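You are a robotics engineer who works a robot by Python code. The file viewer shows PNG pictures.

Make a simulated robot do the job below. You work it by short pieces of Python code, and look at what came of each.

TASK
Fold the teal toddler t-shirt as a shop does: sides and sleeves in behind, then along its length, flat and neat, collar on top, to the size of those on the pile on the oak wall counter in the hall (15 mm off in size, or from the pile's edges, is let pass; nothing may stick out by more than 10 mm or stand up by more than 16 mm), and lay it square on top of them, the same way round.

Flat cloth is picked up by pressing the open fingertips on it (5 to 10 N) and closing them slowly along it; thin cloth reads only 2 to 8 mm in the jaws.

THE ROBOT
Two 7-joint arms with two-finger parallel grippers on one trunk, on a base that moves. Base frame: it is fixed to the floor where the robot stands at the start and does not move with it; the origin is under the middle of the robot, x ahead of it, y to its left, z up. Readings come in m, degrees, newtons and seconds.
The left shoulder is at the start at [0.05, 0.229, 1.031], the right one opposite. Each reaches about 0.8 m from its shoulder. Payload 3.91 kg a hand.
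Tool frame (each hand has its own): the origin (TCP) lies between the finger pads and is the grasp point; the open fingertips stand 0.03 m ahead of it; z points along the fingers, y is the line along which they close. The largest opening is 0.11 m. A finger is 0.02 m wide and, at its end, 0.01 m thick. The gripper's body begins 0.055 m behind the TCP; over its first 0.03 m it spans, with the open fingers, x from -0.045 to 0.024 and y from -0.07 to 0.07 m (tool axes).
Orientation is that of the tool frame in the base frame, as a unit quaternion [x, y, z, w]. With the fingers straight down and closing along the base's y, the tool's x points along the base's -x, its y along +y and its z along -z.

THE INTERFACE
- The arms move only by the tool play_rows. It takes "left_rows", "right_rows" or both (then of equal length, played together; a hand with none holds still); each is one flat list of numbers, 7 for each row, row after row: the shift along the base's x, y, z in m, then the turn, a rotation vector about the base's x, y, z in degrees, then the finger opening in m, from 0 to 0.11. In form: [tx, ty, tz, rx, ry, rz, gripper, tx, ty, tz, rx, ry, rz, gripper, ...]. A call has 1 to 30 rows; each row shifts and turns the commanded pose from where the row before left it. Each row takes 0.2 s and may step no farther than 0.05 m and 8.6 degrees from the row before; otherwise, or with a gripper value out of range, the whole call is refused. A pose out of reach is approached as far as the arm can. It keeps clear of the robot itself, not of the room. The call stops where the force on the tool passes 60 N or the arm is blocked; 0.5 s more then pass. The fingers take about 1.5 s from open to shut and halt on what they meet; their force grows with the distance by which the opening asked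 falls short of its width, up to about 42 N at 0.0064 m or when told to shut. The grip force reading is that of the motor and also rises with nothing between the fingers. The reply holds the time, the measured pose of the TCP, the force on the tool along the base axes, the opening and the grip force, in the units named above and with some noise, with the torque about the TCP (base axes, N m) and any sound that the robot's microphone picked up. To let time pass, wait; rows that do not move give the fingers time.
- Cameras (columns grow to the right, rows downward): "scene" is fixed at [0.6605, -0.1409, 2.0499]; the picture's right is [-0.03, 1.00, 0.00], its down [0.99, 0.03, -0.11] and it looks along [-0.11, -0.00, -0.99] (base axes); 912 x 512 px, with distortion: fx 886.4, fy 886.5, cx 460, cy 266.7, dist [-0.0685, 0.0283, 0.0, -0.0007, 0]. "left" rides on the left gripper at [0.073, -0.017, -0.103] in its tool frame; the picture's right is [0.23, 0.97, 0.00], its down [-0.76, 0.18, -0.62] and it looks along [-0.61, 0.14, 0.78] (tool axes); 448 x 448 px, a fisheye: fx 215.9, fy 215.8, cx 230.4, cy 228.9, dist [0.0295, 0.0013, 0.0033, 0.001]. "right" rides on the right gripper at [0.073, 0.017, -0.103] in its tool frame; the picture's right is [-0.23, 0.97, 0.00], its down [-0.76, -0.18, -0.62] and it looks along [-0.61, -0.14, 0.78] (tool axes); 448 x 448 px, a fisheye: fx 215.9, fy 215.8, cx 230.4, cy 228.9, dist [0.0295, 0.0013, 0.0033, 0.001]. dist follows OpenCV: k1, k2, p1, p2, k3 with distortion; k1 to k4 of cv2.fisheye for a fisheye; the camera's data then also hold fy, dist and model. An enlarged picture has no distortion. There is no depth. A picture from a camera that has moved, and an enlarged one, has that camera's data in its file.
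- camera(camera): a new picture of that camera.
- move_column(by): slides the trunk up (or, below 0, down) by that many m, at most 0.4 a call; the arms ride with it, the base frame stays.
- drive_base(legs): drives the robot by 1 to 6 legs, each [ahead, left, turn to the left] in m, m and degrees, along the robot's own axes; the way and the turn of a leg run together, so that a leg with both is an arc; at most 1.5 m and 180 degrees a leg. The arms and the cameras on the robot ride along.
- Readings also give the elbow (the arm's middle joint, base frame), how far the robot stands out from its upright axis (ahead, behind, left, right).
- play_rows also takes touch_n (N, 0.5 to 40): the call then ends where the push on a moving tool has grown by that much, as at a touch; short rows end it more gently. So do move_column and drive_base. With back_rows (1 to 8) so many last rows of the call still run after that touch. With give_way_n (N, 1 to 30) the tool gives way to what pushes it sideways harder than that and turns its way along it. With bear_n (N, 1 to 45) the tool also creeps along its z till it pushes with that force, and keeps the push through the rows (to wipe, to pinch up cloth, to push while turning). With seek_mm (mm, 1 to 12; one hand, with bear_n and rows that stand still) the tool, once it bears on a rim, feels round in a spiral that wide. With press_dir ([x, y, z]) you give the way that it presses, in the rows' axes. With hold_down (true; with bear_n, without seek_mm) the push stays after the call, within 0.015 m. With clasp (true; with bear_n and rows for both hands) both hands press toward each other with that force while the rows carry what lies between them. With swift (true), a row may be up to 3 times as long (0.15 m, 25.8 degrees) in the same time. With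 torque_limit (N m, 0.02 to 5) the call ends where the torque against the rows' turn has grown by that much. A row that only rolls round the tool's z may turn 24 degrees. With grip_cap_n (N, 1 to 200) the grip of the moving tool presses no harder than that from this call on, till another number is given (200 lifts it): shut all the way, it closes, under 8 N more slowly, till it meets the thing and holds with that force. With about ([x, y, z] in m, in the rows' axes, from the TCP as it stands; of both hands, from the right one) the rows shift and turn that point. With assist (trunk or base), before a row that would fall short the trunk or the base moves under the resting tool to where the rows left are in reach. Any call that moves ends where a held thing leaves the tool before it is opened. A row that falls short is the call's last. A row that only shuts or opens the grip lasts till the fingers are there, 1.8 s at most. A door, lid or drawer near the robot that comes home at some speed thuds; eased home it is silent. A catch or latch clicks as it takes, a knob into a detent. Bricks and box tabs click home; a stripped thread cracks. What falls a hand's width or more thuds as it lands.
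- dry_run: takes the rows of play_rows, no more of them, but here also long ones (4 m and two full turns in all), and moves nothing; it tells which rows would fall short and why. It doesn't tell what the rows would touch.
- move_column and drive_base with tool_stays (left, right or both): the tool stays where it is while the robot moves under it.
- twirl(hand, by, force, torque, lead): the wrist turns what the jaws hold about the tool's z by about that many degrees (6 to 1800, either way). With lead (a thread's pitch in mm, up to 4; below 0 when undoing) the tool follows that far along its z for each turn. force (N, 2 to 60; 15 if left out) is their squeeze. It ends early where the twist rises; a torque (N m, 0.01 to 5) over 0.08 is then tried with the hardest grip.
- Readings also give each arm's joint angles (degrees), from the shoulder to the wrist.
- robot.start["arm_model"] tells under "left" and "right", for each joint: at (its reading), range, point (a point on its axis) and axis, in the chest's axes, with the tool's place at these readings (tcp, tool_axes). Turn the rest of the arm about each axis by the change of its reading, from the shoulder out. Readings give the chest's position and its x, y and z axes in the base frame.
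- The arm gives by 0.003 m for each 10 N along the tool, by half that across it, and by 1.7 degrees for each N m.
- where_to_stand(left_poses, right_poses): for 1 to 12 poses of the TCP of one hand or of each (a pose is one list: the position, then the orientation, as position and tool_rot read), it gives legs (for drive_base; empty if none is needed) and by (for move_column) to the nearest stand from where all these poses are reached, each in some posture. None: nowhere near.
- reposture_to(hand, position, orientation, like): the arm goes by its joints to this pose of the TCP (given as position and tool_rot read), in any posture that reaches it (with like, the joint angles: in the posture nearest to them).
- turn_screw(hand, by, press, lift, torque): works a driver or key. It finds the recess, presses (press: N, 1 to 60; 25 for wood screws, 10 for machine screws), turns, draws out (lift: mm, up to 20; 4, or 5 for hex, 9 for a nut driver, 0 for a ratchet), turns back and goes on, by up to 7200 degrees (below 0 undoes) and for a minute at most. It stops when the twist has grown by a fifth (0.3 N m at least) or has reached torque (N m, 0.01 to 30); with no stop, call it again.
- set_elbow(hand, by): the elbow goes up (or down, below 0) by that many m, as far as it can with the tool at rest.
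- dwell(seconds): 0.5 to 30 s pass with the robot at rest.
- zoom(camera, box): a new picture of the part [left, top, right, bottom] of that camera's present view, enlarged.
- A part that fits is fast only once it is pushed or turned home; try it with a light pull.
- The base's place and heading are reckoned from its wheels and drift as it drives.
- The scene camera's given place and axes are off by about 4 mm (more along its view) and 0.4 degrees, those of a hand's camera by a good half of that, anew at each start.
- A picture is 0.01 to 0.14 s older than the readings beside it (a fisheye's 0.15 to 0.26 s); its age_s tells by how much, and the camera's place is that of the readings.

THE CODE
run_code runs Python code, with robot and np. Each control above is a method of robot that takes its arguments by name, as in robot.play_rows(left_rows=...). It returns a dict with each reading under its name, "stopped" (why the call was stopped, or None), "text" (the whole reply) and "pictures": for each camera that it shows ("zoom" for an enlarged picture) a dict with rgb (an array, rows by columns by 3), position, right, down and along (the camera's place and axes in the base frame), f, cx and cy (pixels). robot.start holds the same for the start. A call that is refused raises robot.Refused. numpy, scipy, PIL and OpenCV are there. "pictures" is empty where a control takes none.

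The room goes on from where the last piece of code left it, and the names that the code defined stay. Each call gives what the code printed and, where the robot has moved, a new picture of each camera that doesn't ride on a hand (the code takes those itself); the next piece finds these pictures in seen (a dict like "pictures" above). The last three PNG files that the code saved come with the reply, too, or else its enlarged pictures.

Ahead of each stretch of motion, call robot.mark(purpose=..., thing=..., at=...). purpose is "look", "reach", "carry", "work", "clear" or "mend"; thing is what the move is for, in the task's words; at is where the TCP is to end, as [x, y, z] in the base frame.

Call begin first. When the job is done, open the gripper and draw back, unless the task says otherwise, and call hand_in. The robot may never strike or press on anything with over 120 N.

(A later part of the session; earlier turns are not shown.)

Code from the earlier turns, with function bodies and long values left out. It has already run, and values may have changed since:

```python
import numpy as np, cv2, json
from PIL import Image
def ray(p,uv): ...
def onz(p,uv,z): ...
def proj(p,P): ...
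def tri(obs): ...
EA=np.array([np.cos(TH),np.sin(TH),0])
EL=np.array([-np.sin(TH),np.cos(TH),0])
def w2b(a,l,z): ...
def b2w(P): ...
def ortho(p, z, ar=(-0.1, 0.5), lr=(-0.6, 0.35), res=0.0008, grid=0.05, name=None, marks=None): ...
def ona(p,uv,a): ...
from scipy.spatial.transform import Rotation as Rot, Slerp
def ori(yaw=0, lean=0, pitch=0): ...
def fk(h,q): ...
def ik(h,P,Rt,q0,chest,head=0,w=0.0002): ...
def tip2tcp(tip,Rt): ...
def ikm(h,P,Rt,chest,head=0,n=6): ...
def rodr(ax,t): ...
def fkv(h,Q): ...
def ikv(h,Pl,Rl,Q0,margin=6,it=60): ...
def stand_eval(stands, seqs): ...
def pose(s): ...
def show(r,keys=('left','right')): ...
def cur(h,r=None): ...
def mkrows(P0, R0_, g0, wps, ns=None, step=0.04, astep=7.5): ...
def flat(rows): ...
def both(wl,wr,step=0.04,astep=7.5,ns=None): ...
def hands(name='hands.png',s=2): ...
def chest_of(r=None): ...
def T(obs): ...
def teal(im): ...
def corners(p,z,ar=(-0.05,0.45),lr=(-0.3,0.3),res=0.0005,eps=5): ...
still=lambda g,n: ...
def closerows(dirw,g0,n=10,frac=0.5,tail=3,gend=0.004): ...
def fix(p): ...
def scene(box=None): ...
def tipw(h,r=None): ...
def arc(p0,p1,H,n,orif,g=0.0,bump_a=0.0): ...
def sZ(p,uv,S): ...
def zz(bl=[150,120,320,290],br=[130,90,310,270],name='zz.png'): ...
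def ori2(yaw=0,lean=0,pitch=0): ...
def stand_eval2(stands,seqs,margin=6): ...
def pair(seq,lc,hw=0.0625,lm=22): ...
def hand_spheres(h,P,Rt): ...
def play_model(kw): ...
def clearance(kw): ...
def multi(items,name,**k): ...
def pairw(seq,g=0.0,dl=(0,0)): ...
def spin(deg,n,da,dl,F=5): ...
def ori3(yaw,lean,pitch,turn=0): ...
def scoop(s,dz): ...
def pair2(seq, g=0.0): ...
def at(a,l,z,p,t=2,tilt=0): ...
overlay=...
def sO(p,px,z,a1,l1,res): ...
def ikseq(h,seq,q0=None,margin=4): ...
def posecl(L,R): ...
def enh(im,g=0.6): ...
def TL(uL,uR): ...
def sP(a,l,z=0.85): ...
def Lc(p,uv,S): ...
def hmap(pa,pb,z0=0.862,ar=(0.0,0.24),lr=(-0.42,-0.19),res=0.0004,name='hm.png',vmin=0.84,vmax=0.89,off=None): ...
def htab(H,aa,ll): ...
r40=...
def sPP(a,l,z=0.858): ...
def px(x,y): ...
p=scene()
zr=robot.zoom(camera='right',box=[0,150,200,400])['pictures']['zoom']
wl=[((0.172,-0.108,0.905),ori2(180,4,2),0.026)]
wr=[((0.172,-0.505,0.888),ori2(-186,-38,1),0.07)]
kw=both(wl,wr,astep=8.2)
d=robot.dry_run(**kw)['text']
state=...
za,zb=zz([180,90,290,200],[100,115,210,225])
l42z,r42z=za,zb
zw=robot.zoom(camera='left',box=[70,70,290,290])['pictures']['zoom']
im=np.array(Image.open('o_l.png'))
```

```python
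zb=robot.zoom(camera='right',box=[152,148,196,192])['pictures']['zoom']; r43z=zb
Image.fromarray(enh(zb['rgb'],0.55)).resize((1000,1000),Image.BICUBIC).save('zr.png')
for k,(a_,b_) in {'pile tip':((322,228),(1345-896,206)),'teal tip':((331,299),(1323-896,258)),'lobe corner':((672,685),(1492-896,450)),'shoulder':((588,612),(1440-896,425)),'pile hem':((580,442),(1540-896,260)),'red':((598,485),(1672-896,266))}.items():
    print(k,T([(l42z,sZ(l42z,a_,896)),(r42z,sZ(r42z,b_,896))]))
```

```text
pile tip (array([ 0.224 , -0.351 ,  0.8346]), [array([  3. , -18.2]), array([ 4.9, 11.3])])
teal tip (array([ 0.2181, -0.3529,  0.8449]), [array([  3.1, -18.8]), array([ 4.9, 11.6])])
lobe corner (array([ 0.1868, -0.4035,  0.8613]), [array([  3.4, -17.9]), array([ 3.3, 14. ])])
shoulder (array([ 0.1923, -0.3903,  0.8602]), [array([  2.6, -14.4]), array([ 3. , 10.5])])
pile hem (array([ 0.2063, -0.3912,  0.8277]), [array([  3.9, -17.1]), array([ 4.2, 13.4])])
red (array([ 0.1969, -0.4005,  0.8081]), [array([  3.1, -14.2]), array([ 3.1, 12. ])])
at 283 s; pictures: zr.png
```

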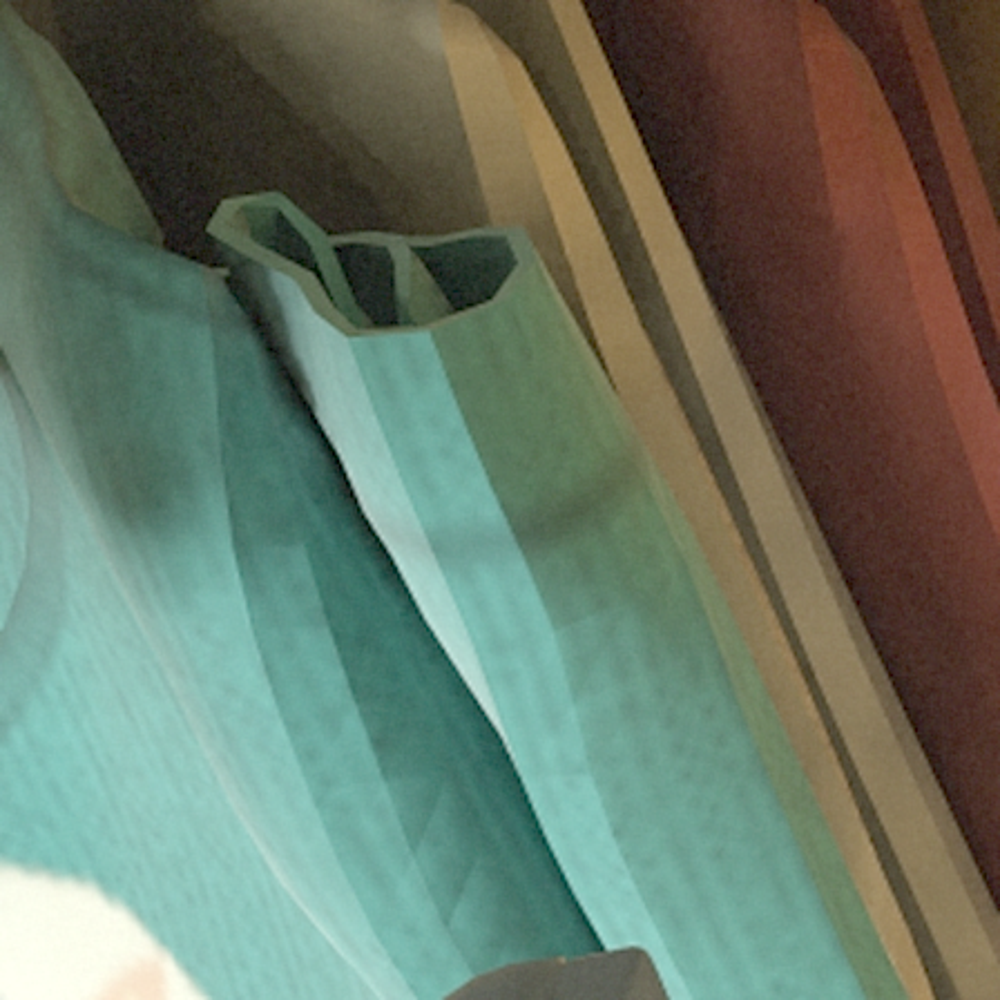

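```python
LP_=ori2(180,0,1); tipL=(0.171,-0.3615)
wl=[((*tipL,0.875),LP_,0.026),((*tipL,0.8525),LP_,0.026)]
wr=[((0.174,-0.505,0.886),ori2(-186,-38,1),0.07),((0.175,-0.495,0.885),ori2(-186,-38,1),0.07)]
kw=both(wl,wr,ns=[2,3]); d=robot.dry_run(**kw)['text']; print(d,clearance(kw))
if d.startswith('every'):
    state=robot.play_rows(**kw); show(state); tq0=np.array(state['left_torque'])
    state=robot.play_rows(left_rows=still(0.026,6),bear_n=8); show(state)
    tq=np.array(state['left_torque']); print((tq-tq0)@EA,(tq-tq0)@EL)
    za,zb=zz([175,135,285,245],[110,110,220,220])
```

```text
every row is in reach hands 0.058 (row 5), wall 0.167
t 284.0 stopped None base [0.0688, -0.2532, -23.5] chest [0.0707, -0.2515, 1.1804]
  left tip [ 0.1705 -0.3616  0.8526] F [-0.9, 0.3, 1.1] gap 0.0262 gf 0.0 q [66.4, 0.1, -75.4, 68.6, -118.3, 93.4, 64.2] rv [ -1.8  -0.  179.9]
  right tip [ 0.1744 -0.495   0.8849] F [0.2, 0.9, 0.5] gap 0.0694 gf 0.0 q [65.2, 54.8, -77.1, 89.2, -69.3, 62.6, 28.3] rv [  1.4 -57.5 165.3]
t 285.5 stopped None base [0.0688, -0.2531, -23.5] chest [0.0706, -0.2511, 1.1806]
  left tip [ 0.1707 -0.3617  0.847 ] F [-1.0, 2.0, 8.3] gap 0.0262 gf 0.0 q [65.9, 0.1, -75.7, 68.1, -118.6, 92.5, 63.9] rv [ -1.9   0.3 179.9]
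  right tip [ 0.1745 -0.4953  0.8855] F [0.1, 0.9, 0.5] gap 0.0694 gf 0.1 q [65.2, 54.8, -77.0, 89.1, -69.3, 62.7, 28.3] rv [  1.4 -57.3 165.2]
-0.12759342364178458 0.042660499802136535
at 286 s; pictures: scene, zz.png
```

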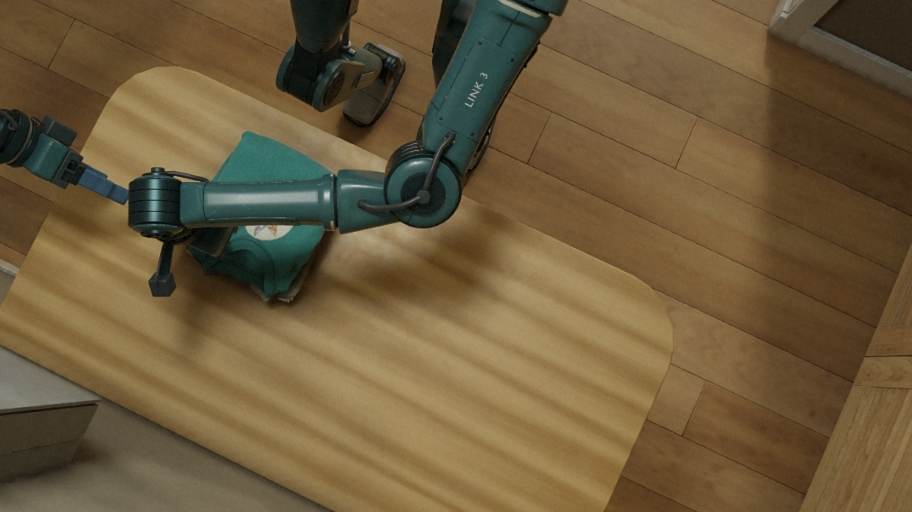

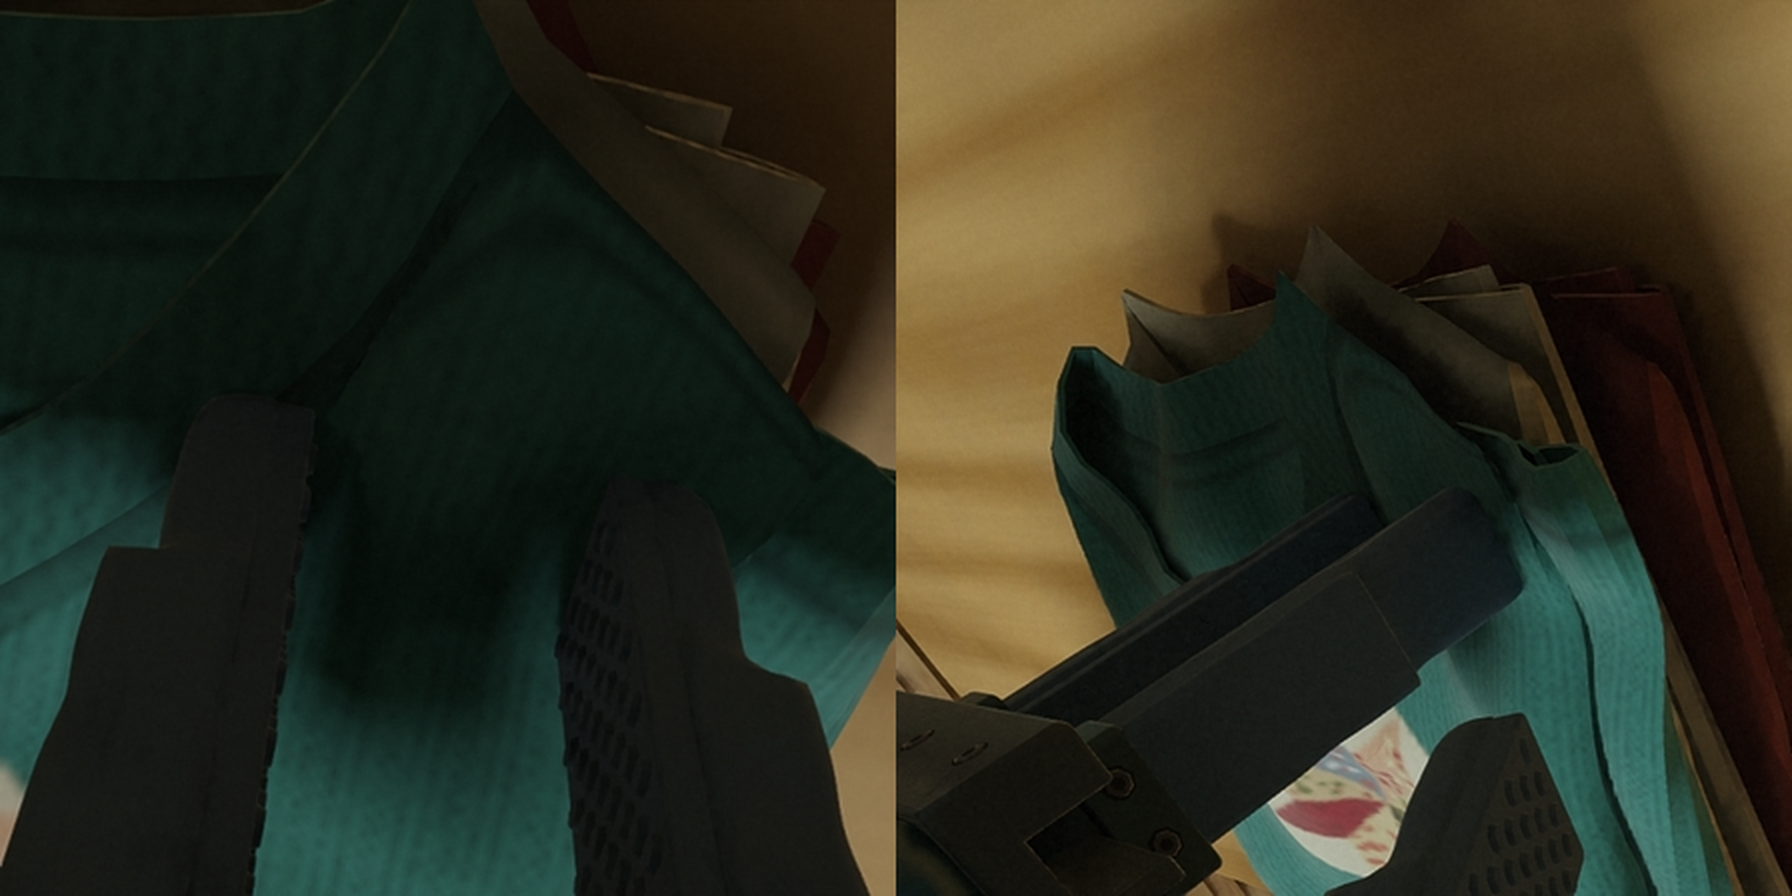

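```python
rv=-np.radians(4)*EA; sh=-(Rot.from_rotvec(rv).apply(cur('left')[1].apply([0,0,0.03]))-cur('left')[1].apply([0,0,0.03]))
rows=[list(sh)+list(np.degrees(rv))+[0.026],[0,0,0,0,0,0,0.026]]; g=0.026
for g1 in [0.0215,0.017,0.0125,0.0]:
    s_=0.42*(g-max(g1,0.004)); g=g1; rows.append(list(EL*s_)+[0,0,0,g1])
rows+=[[0,0,0,0,0,0,0]]*3
state=robot.play_rows(left_rows=flat(rows),bear_n=8); show(state)
if state['left_finger_gap']>0.001:
    t=tipw('left')
    wl=[((t[0],t[1]+0.002,0.858),ori2(180,7,2),0.0),((t[0]-0.004,t[1]+0.014,0.874),ori2(183,19,5),0.0)]
    robot.mark(purpose='mend',thing='teal t-shirt: lift the right shoulder off the hem flap',at=list(tip2tcp(w2b(0.16,-0.32,0.895),ori2(188,32,10))))
    state=robot.play_rows(**both(wl,None,ns=[2,3])); show(state)
za,zb=zz([175,135,305,265],[110,110,220,220])
Image.fromarray(np.hstack([enh(za['rgb'],0.7),enh(zb['rgb'],0.6)])).resize((1792,896),Image.LANCZOS).save('zz.png')
```

```text
t 287.9 stopped None base [0.0688, -0.2532, -23.5] chest [0.0706, -0.2515, 1.1806]
  left tip [ 0.171  -0.3545  0.8456] F [-1.3, -2.6, 7.4] gap 0.0032 gf 42.1 q [64.5, 3.8, -74.1, 71.9, -117.5, 90.1, 63.1] rv [ -1.6   6.7 179.7]
  right tip [ 0.1746 -0.4956  0.8854] F [0.3, 0.9, 0.4] gap 0.0694 gf 0.1 q [65.2, 54.8, -77.0, 89.2, -69.3, 62.7, 28.3] rv [  1.4 -57.3 165.2]
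t 289.4 stopped None base [0.0688, -0.2532, -23.5] chest [0.0709, -0.2516, 1.1803]
  left tip [ 0.1666 -0.3378  0.87  ] F [-0.5, 0.0, 0.3] gap 0.0032 gf 41.8 q [59.4, 16.3, -67.4, 88.1, -115.8, 81.8, 65.4] rv [   6.4  -29.  -175.1]
  right tip [ 0.175  -0.4956  0.8852] F [0.2, 0.9, 0.4] gap 0.0694 gf 0.2 q [65.2, 54.8, -77.0, 89.2, -69.2, 62.7, 28.3] rv [  1.4 -57.3 165.2]
at 289 s; pictures: scene, zz.png
```

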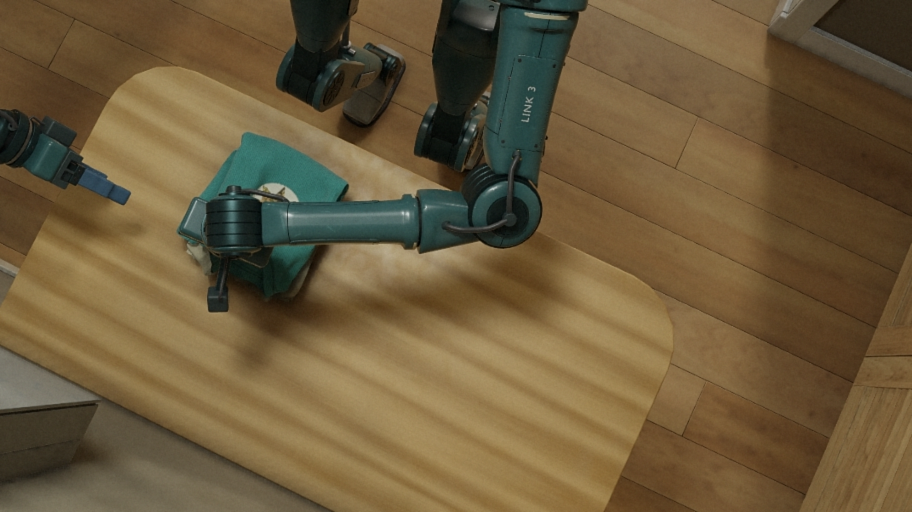

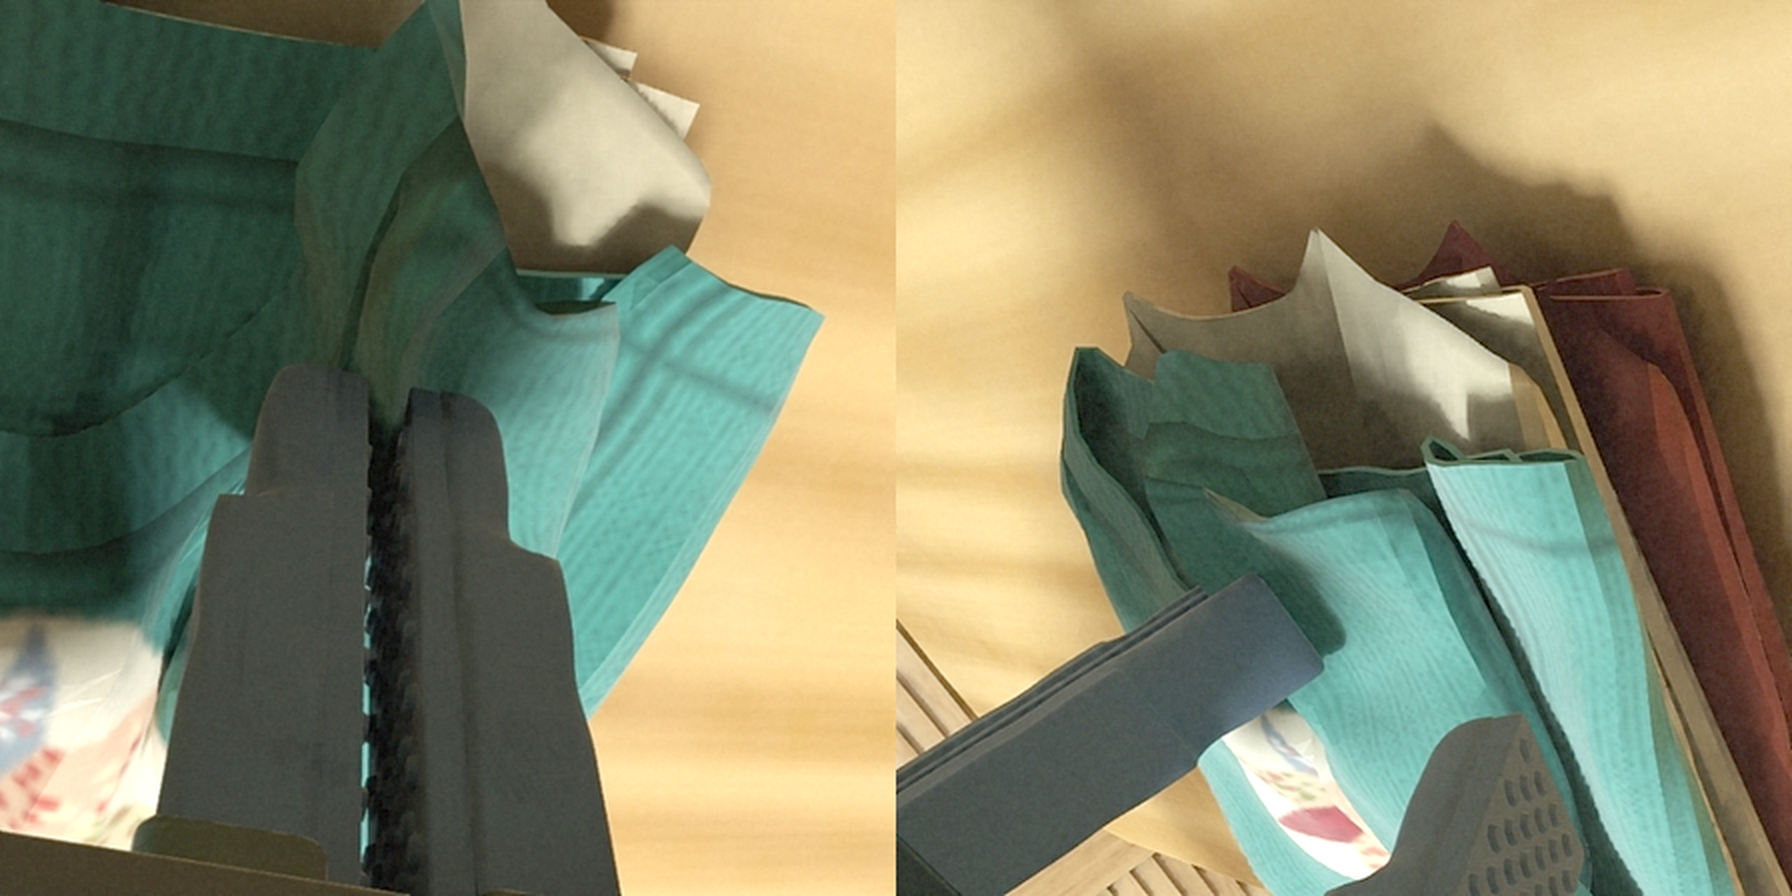

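```python
wl=[((0.162,-0.320,0.888),ori2(186,30,9),0.0),((0.156,-0.302,0.905),ori2(190,40,12),0.0)]
wr=[((0.177,-0.462,0.878),ori2(-183,-38,2),0.0),((0.178,-0.432,0.868),ori2(-180,-38,3),0.0)]
kw=both(wl,wr,ns=[3,3]); d=robot.dry_run(**kw)['text']; print(d,clearance(kw),posecl(wl[-1][:2],((0.178,-0.35,0.855),ori2(-178,-38,4))),posecl(wl[-1][:2],((0.178,-0.35,0.885),ori2(-178,-38,4))))
if d.startswith('every'):
    state=robot.play_rows(**kw); show(state)
    r44z=robot.zoom(camera='right',box=[120,110,260,250])['pictures']['zoom']; Image.fromarray(enh(r44z['rgb'],0.6)).resize((896,896),Image.LANCZOS).save('zr.png')
    s=scene([150,115,350,315]); overlay(s,0.85,'ov.png')
```

```text
every row is in reach hands 0.118 (row 1), wall 0.166 (0.054, 0.924, 0.88) (0.047, 0.924, 0.91)
t 291.1 stopped None base [0.0688, -0.2532, -23.6] chest [0.0708, -0.2516, 1.1803]
  left tip [ 0.1563 -0.3017  0.9049] F [-1.5, 0.4, -1.0] gap 0.0032 gf 41.7 q [47.9, 32.6, -56.0, 103.3, -108.1, 65.1, 59.7] rv [  12.3  -60.7 -163.6]
  right tip [ 0.1776 -0.4306  0.8679] F [0.0, 1.0, 0.5] gap 0.0 gf 32.7 q [64.5, 47.7, -79.0, 91.1, -76.9, 56.4, 31.3] rv [   4.3   58.5 -169.6]
at 291 s; pictures: scene, zr.png, ov.png
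```

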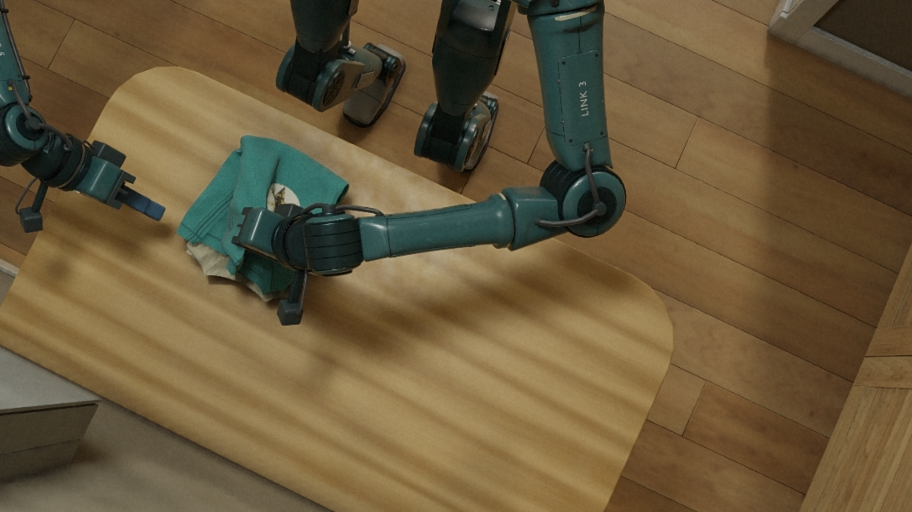

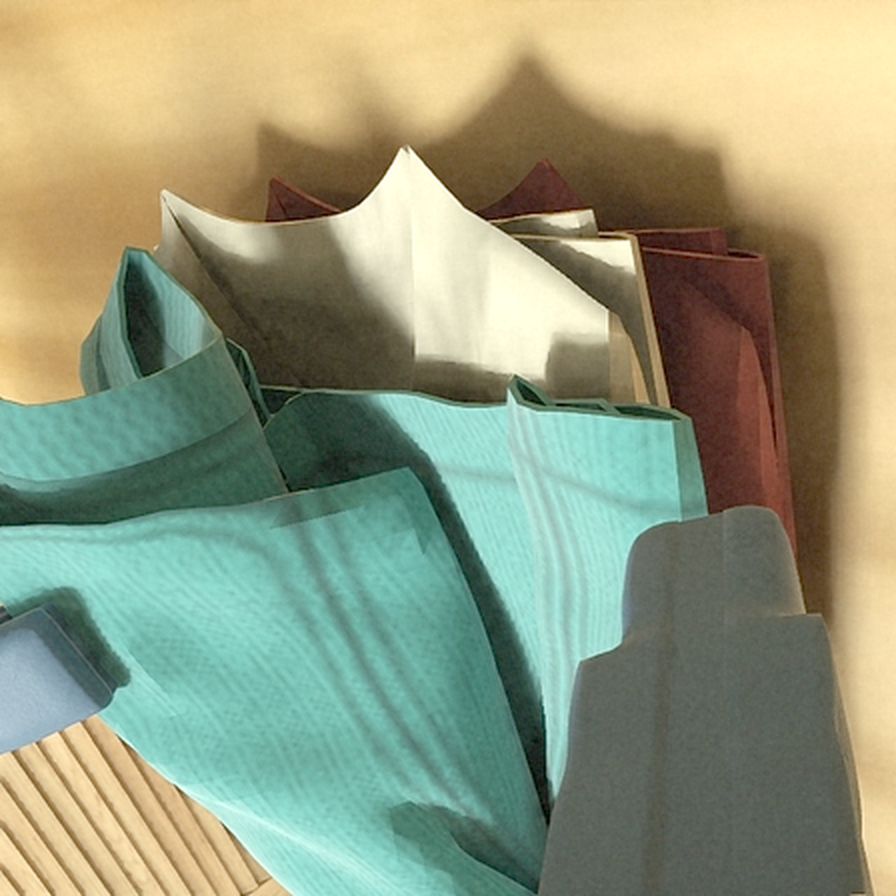

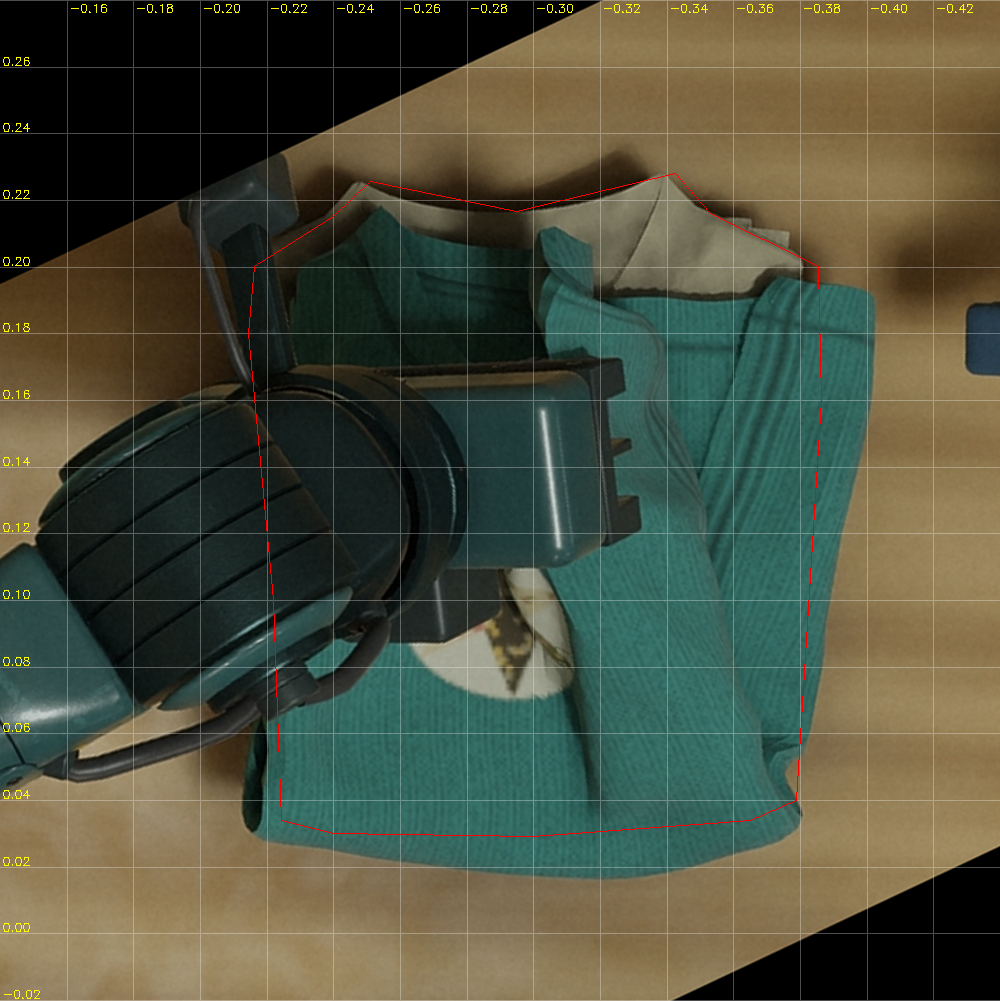

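```python
for k,uv in {'outer':(688,415),'inner':(512,382),'pile tip':(407,147),'pile sh':(610,312),'roll':(410,468)}.items(): print(k,[np.round(b2w(onz(r44z,sZ(r44z,uv,896),z)[0]),4) for z in (0.84,0.85)])
P,Rt=cur('right'); X=P+Rt.apply([0.010,0,0.03]); print(np.round(proj(r44z,X)[0]*2))
Lpk=ori2(192,44,13)
wl=[((0.152,-0.293,0.915),Lpk,0.0),((0.151,-0.290,0.917),Lpk,0.0),((0.151,-0.290,0.917),Lpk,0.0)]
RS=ori2(-178,-38,4)
wr=[((0.178,-0.408,0.864),RS,0.0),((0.177,-0.392,0.8545),RS,0.0),((0.175,-0.356,0.854),RS,0.0)]
kw=both(wl,wr,ns=[3,2,6]); d=robot.dry_run(**kw)['text']; print(d,clearance(kw))
if d.startswith('every'):
    robot.mark(purpose='mend',thing='teal t-shirt: stroke the right hem flap in',at=list(tip2tcp(w2b(*wr[-1][0]),RS)))
    state=robot.play_rows(**kw); show(state)
    zr=robot.zoom(camera='right',box=[150,120,310,280])['pictures']['zoom']; Image.fromarray(enh(zr['rgb'],0.6)).resize((896,896),Image.LANCZOS).save('zr.png')
    s=scene([150,115,350,315]); overlay(s,0.85,'ov.png')
```

```text
outer [array([ 0.1881, -0.4039,  0.84  ]), array([ 0.1926, -0.4136,  0.85  ])]
inner [array([ 0.1917, -0.3648,  0.84  ]), array([ 0.196 , -0.3776,  0.85  ])]
pile tip [array([ 0.2288, -0.3571,  0.84  ]), array([ 0.2301, -0.3704,  0.85  ])]
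pile sh [array([ 0.2035, -0.3927,  0.84  ]), array([ 0.2068, -0.4032,  0.85  ])]
roll [array([ 0.1727, -0.3248,  0.84  ]), array([ 0.1785, -0.3407,  0.85  ])]
[707. 518.]
every row is in reach hands 0.069 (row 11), wall 0.167
t 293.8 stopped None base [0.0688, -0.2532, -23.5] chest [0.0708, -0.2515, 1.1803]
  left tip [ 0.1513 -0.2903  0.9167] F [-1.4, 0.3, -0.8] gap 0.0032 gf 42.4 q [45.3, 35.9, -52.8, 105.4, -103.6, 62.5, 57.6] rv [  11.2  -66.9 -160.1]
  right tip [ 0.1755 -0.3568  0.8541] F [0.3, 0.8, 0.6] gap 0.0 gf 32.4 q [64.5, 38.4, -81.7, 90.7, -85.0, 51.8, 38.6] rv [   6.9   57.2 -167. ]
at 294 s; pictures: scene, zr.png, ov.png
```

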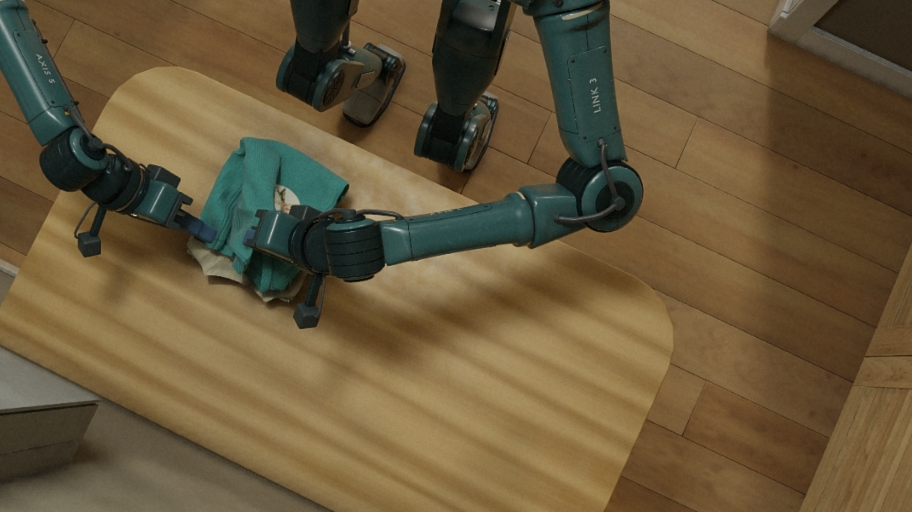

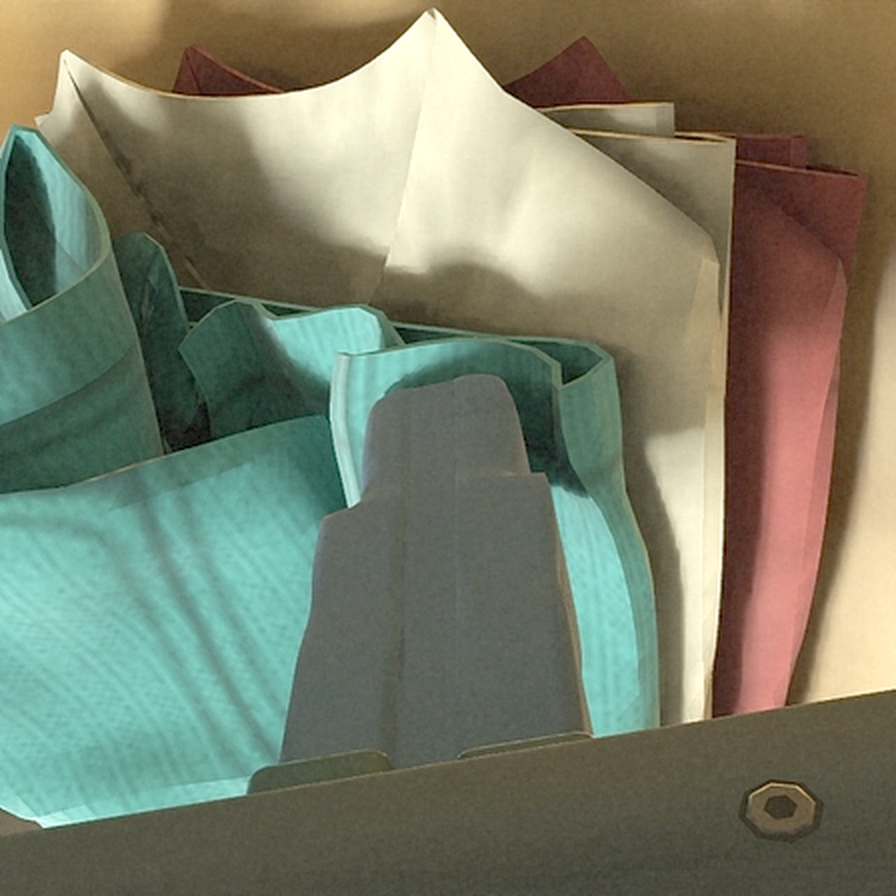

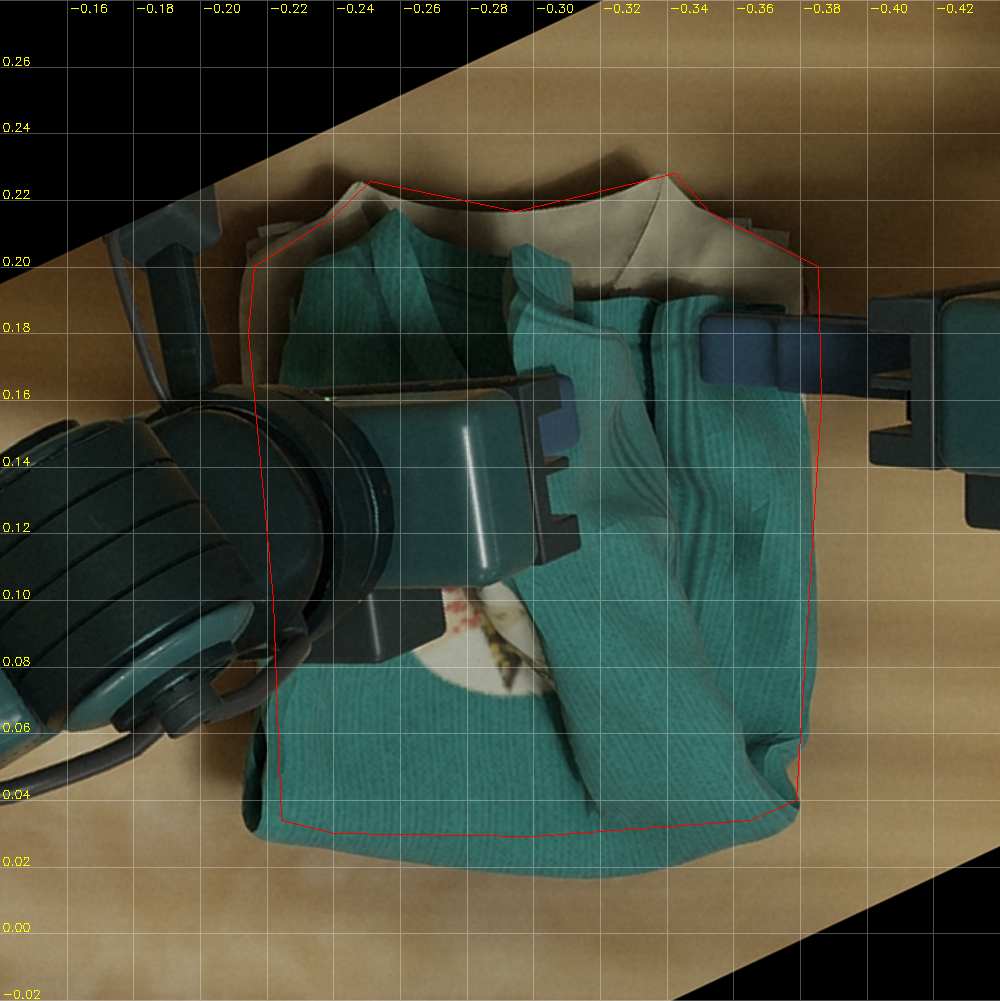

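```python
L0=((0.151,-0.290,0.917),Lpk,0.0)
wl=[L0,L0,((0.158,-0.320,0.909),ori2(187,28,9),0.0),((0.166,-0.340,0.888),ori2(183,12,4),0.0),((0.171,-0.349,0.869),ori2(181,3,2),0.0)]
wr=[((0.176,-0.356,0.876),RS,0.0),((0.178,-0.385,0.893),RS,0.03),((0.177,-0.44,0.893),ori2(-181,-38,3),0.07),((0.176,-0.475,0.888),ori2(-184,-38,2),0.07),((0.175,-0.49,0.885),ori2(-186,-38,1),0.07)]
kw=both(wl,wr,ns=[3,2,3,3,3]); d=robot.dry_run(**kw)['text']; print(d,clearance(kw))
if d.startswith('every'):
    robot.mark(purpose='mend',thing='teal t-shirt: lay the right shoulder back',at=list(tip2tcp(w2b(0.173,-0.351,0.855),ori2(180,0,1))))
    state=robot.play_rows(**kw); show(state)
    za,zb=zz([175,135,305,265],[110,110,220,220])
    Image.fromarray(np.hstack([enh(za['rgb'],0.7),enh(zb['rgb'],0.6)])).resize((1792,896),Image.LANCZOS).save('zz.png')
```

```text
every row is in reach hands 0.067 (row 14), wall 0.167
t 297.1 stopped None base [0.0688, -0.2531, -23.5] chest [0.071, -0.2513, 1.1803]
  left tip [ 0.1715 -0.3491  0.8689] F [-0.7, 0.1, -0.1] gap 0.0029 gf 42.1 q [67.0, 4.8, -74.3, 75.2, -116.8, 92.7, 66.5] rv [   3.7   -4.7 -178.9]
  right tip [ 0.1743 -0.4901  0.885 ] F [0.2, 1.1, 0.4] gap 0.0694 gf 0.1 q [64.3, 54.1, -75.6, 89.6, -70.9, 63.3, 30.1] rv [  1.6 -56.6 165.1]
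at 298 s; pictures: scene, zz.png
```

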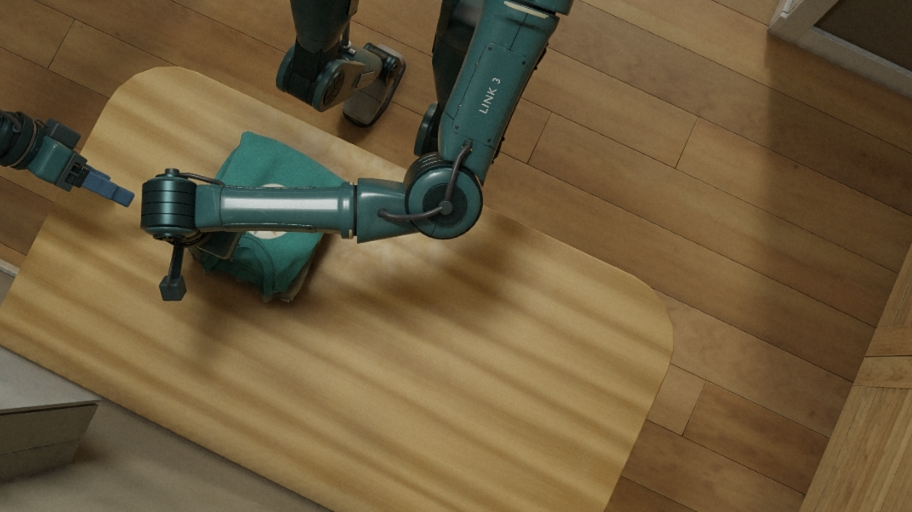

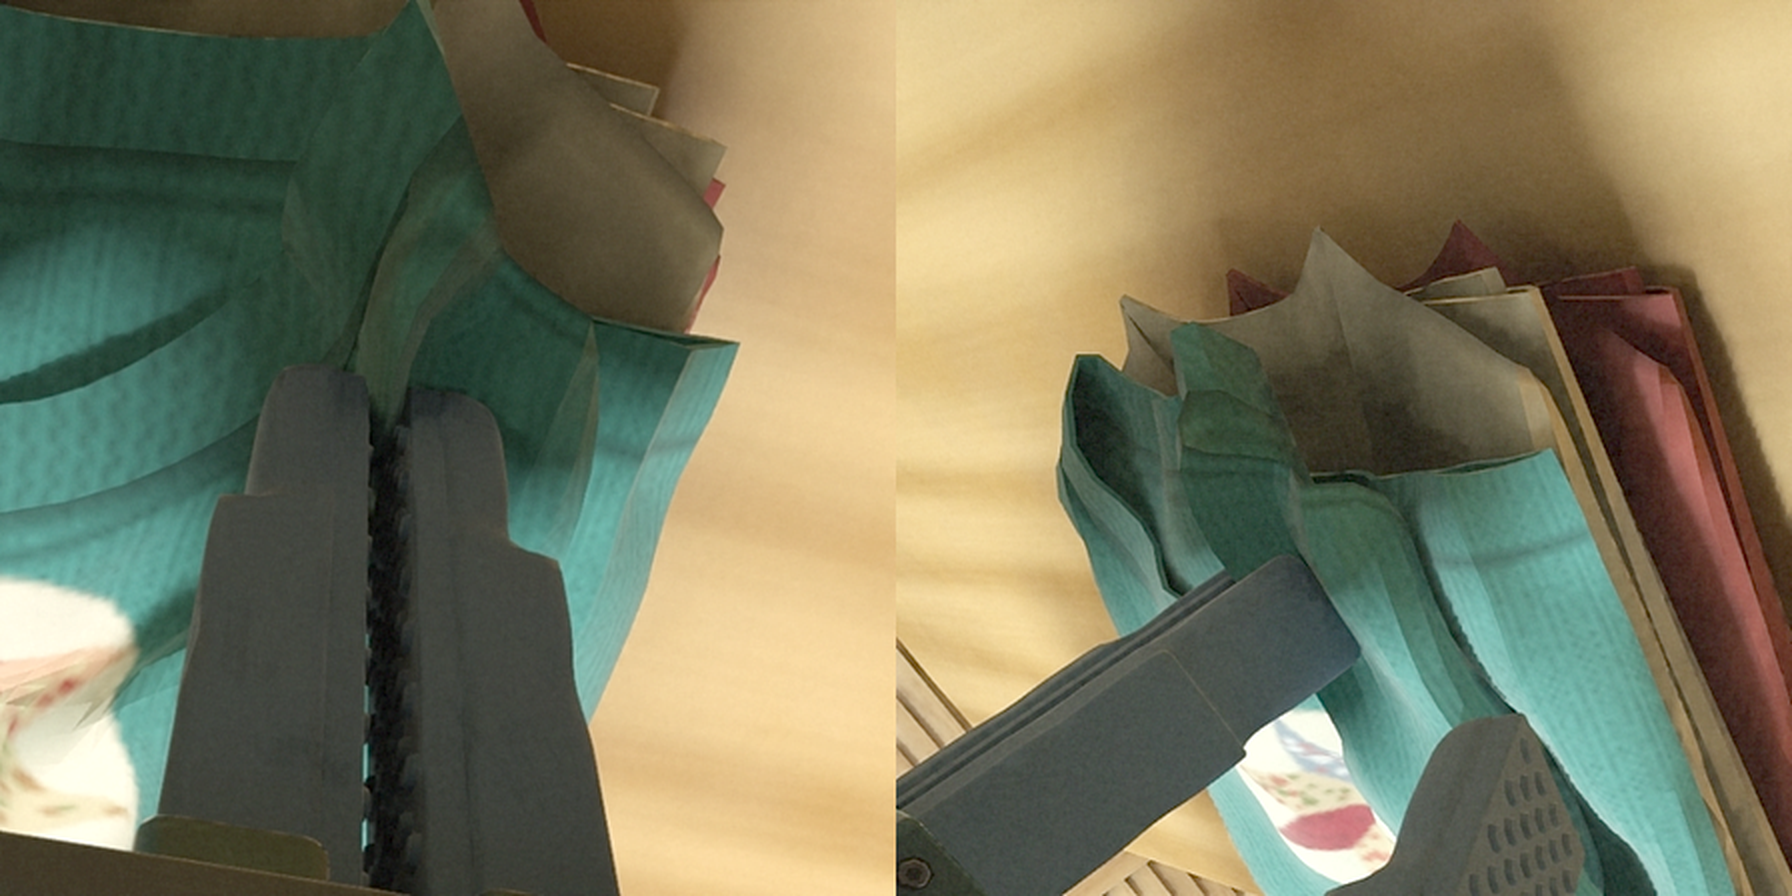

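```python
for k,(a_,b_) in {'hem corner':((738,343),(1553-896,450)),'pile hem':((725,147),(1537-896,287)),'pile sh':((722,228),(1535-896,378)),'red':((724,183),(1676-896,292)),'collar roll':((596,321),(1385-896,492))}.items():
    print(k,T([(za,sZ(za,a_,896)),(zb,sZ(zb,b_,896))]))
ortho(za,0.85,(0.10,0.23),(-0.43,-0.30),0.00015,0.01,'o_l.png'); im=np.array(Image.open('o_l.png')); Image.fromarray(enh(im,0.7)).save('o_l.png')
s=scene([150,115,350,315]); overlay(s,0.85,'ov.png');
```

```text
hem corner (array([ 0.1859, -0.3952,  0.8424]), [array([  4.3, -16.9]), array([ 2.6, 14. ])])
pile hem (array([ 0.2059, -0.3896,  0.8277]), [array([  6.1, -19.7]), array([ 4.4, 16.2])])
pile sh (array([ 0.1964, -0.3902,  0.8356]), [array([  3.5, -12.7]), array([ 2.5, 10.3])])
red (array([ 0.1968, -0.3987,  0.8085]), [array([  4.9, -16.5]), array([ 3.2, 14.8])])
collar roll (array([ 0.1894, -0.3708,  0.8592]), [array([  2.9, -13.5]), array([2.1, 9.4])])
at 301 s; pictures: o_l.png, ov.png
```

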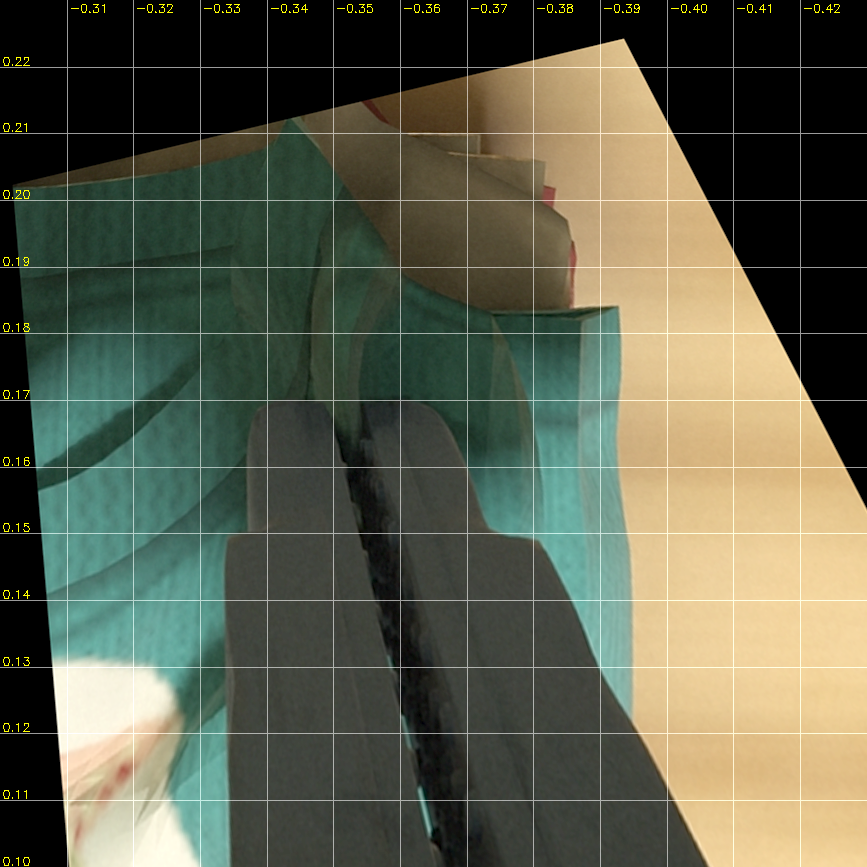

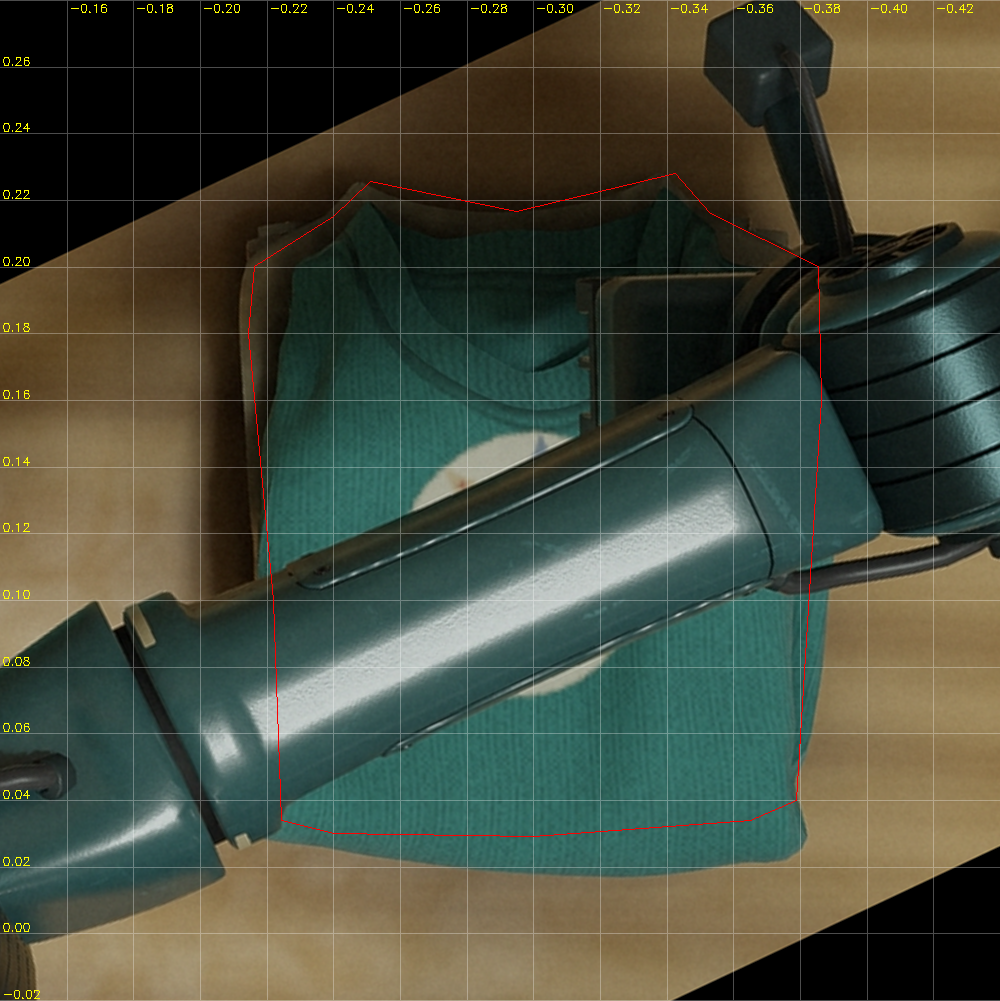

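```python
RS=ori2(-180,-52,3)
L1=((0.166,-0.331,0.886),ori2(185,29,7),0.0); L2=((0.171,-0.346,0.866),ori2(184,28,5),0.0)
wl=[L1,L1,L1,L2]
wr=[((0.170,-0.425,0.866),RS,0.0),((0.168,-0.400,0.855),RS,0.0),((0.167,-0.369,0.8545),RS,0.0),((0.167,-0.369,0.8535),RS,0.0)]
kw=both(wl,wr,ns=[4,3,5,4]); d=robot.dry_run(**kw)['text']; print(d,clearance(kw),[posecl(a[:2],b[:2]) for a,b in zip(wl,wr)])
```

```text
every row is in reach hands 0.020 (row 16), wall 0.169 [(0.091, 0.926, 0.864), (0.07, 0.926, 0.853), (0.042, 0.926, 0.852), (0.02, 0.908, 0.851)]
at 303 s; pictures: scene
```

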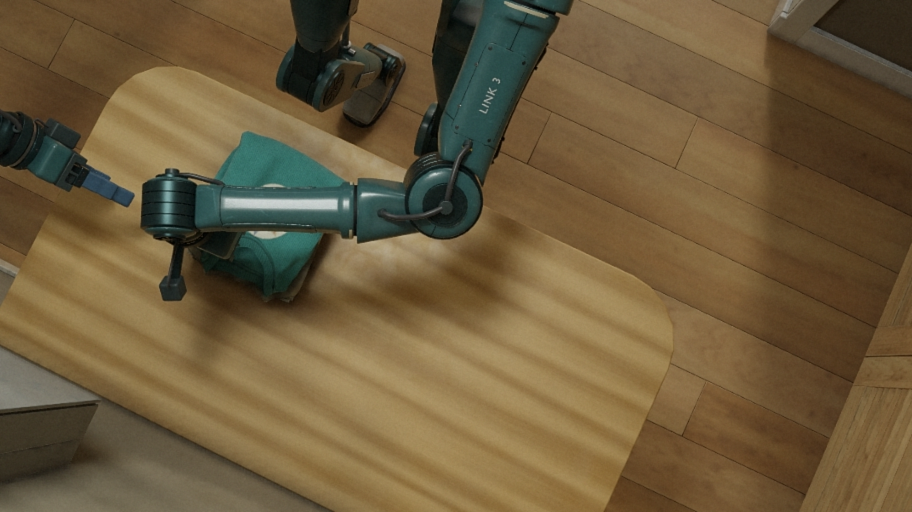

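```python
kw=both(wl[:3],wr[:3],ns=[4,3,5])
robot.mark(purpose='mend',thing='teal t-shirt: stroke the right hem flap in and hold it',at=list(tip2tcp(w2b(*wr[2][0]),RS)))
state=robot.play_rows(**kw); show(state)
za,zb=zz([195,135,325,265],[150,120,310,280])
Image.fromarray(np.hstack([enh(za['rgb'],0.7),enh(zb['rgb'],0.6)])).resize((1792,896),Image.LANCZOS).save('zz.png')
s=scene([150,115,350,315]); overlay(s,0.85,'ov.png');
```

```text
t 305.5 stopped None base [0.0688, -0.2532, -23.5] chest [0.0708, -0.2515, 1.18]
  left tip [ 0.1657 -0.3314  0.8859] F [-1.3, 0.4, -0.4] gap 0.0029 gf 41.6 q [55.7, 22.5, -63.1, 93.9, -112.2, 74.3, 63.0] rv [   8.3  -44.4 -171.1]
  right tip [ 0.1672 -0.3684  0.8544] F [0.3, 0.8, 0.9] gap 0.0 gf 31.1 q [56.2, 43.0, -75.9, 88.4, -67.2, 47.3, 20.6] rv [   4.3   78.5 -160.5]
at 305 s; pictures: scene, zz.png, ov.png
```

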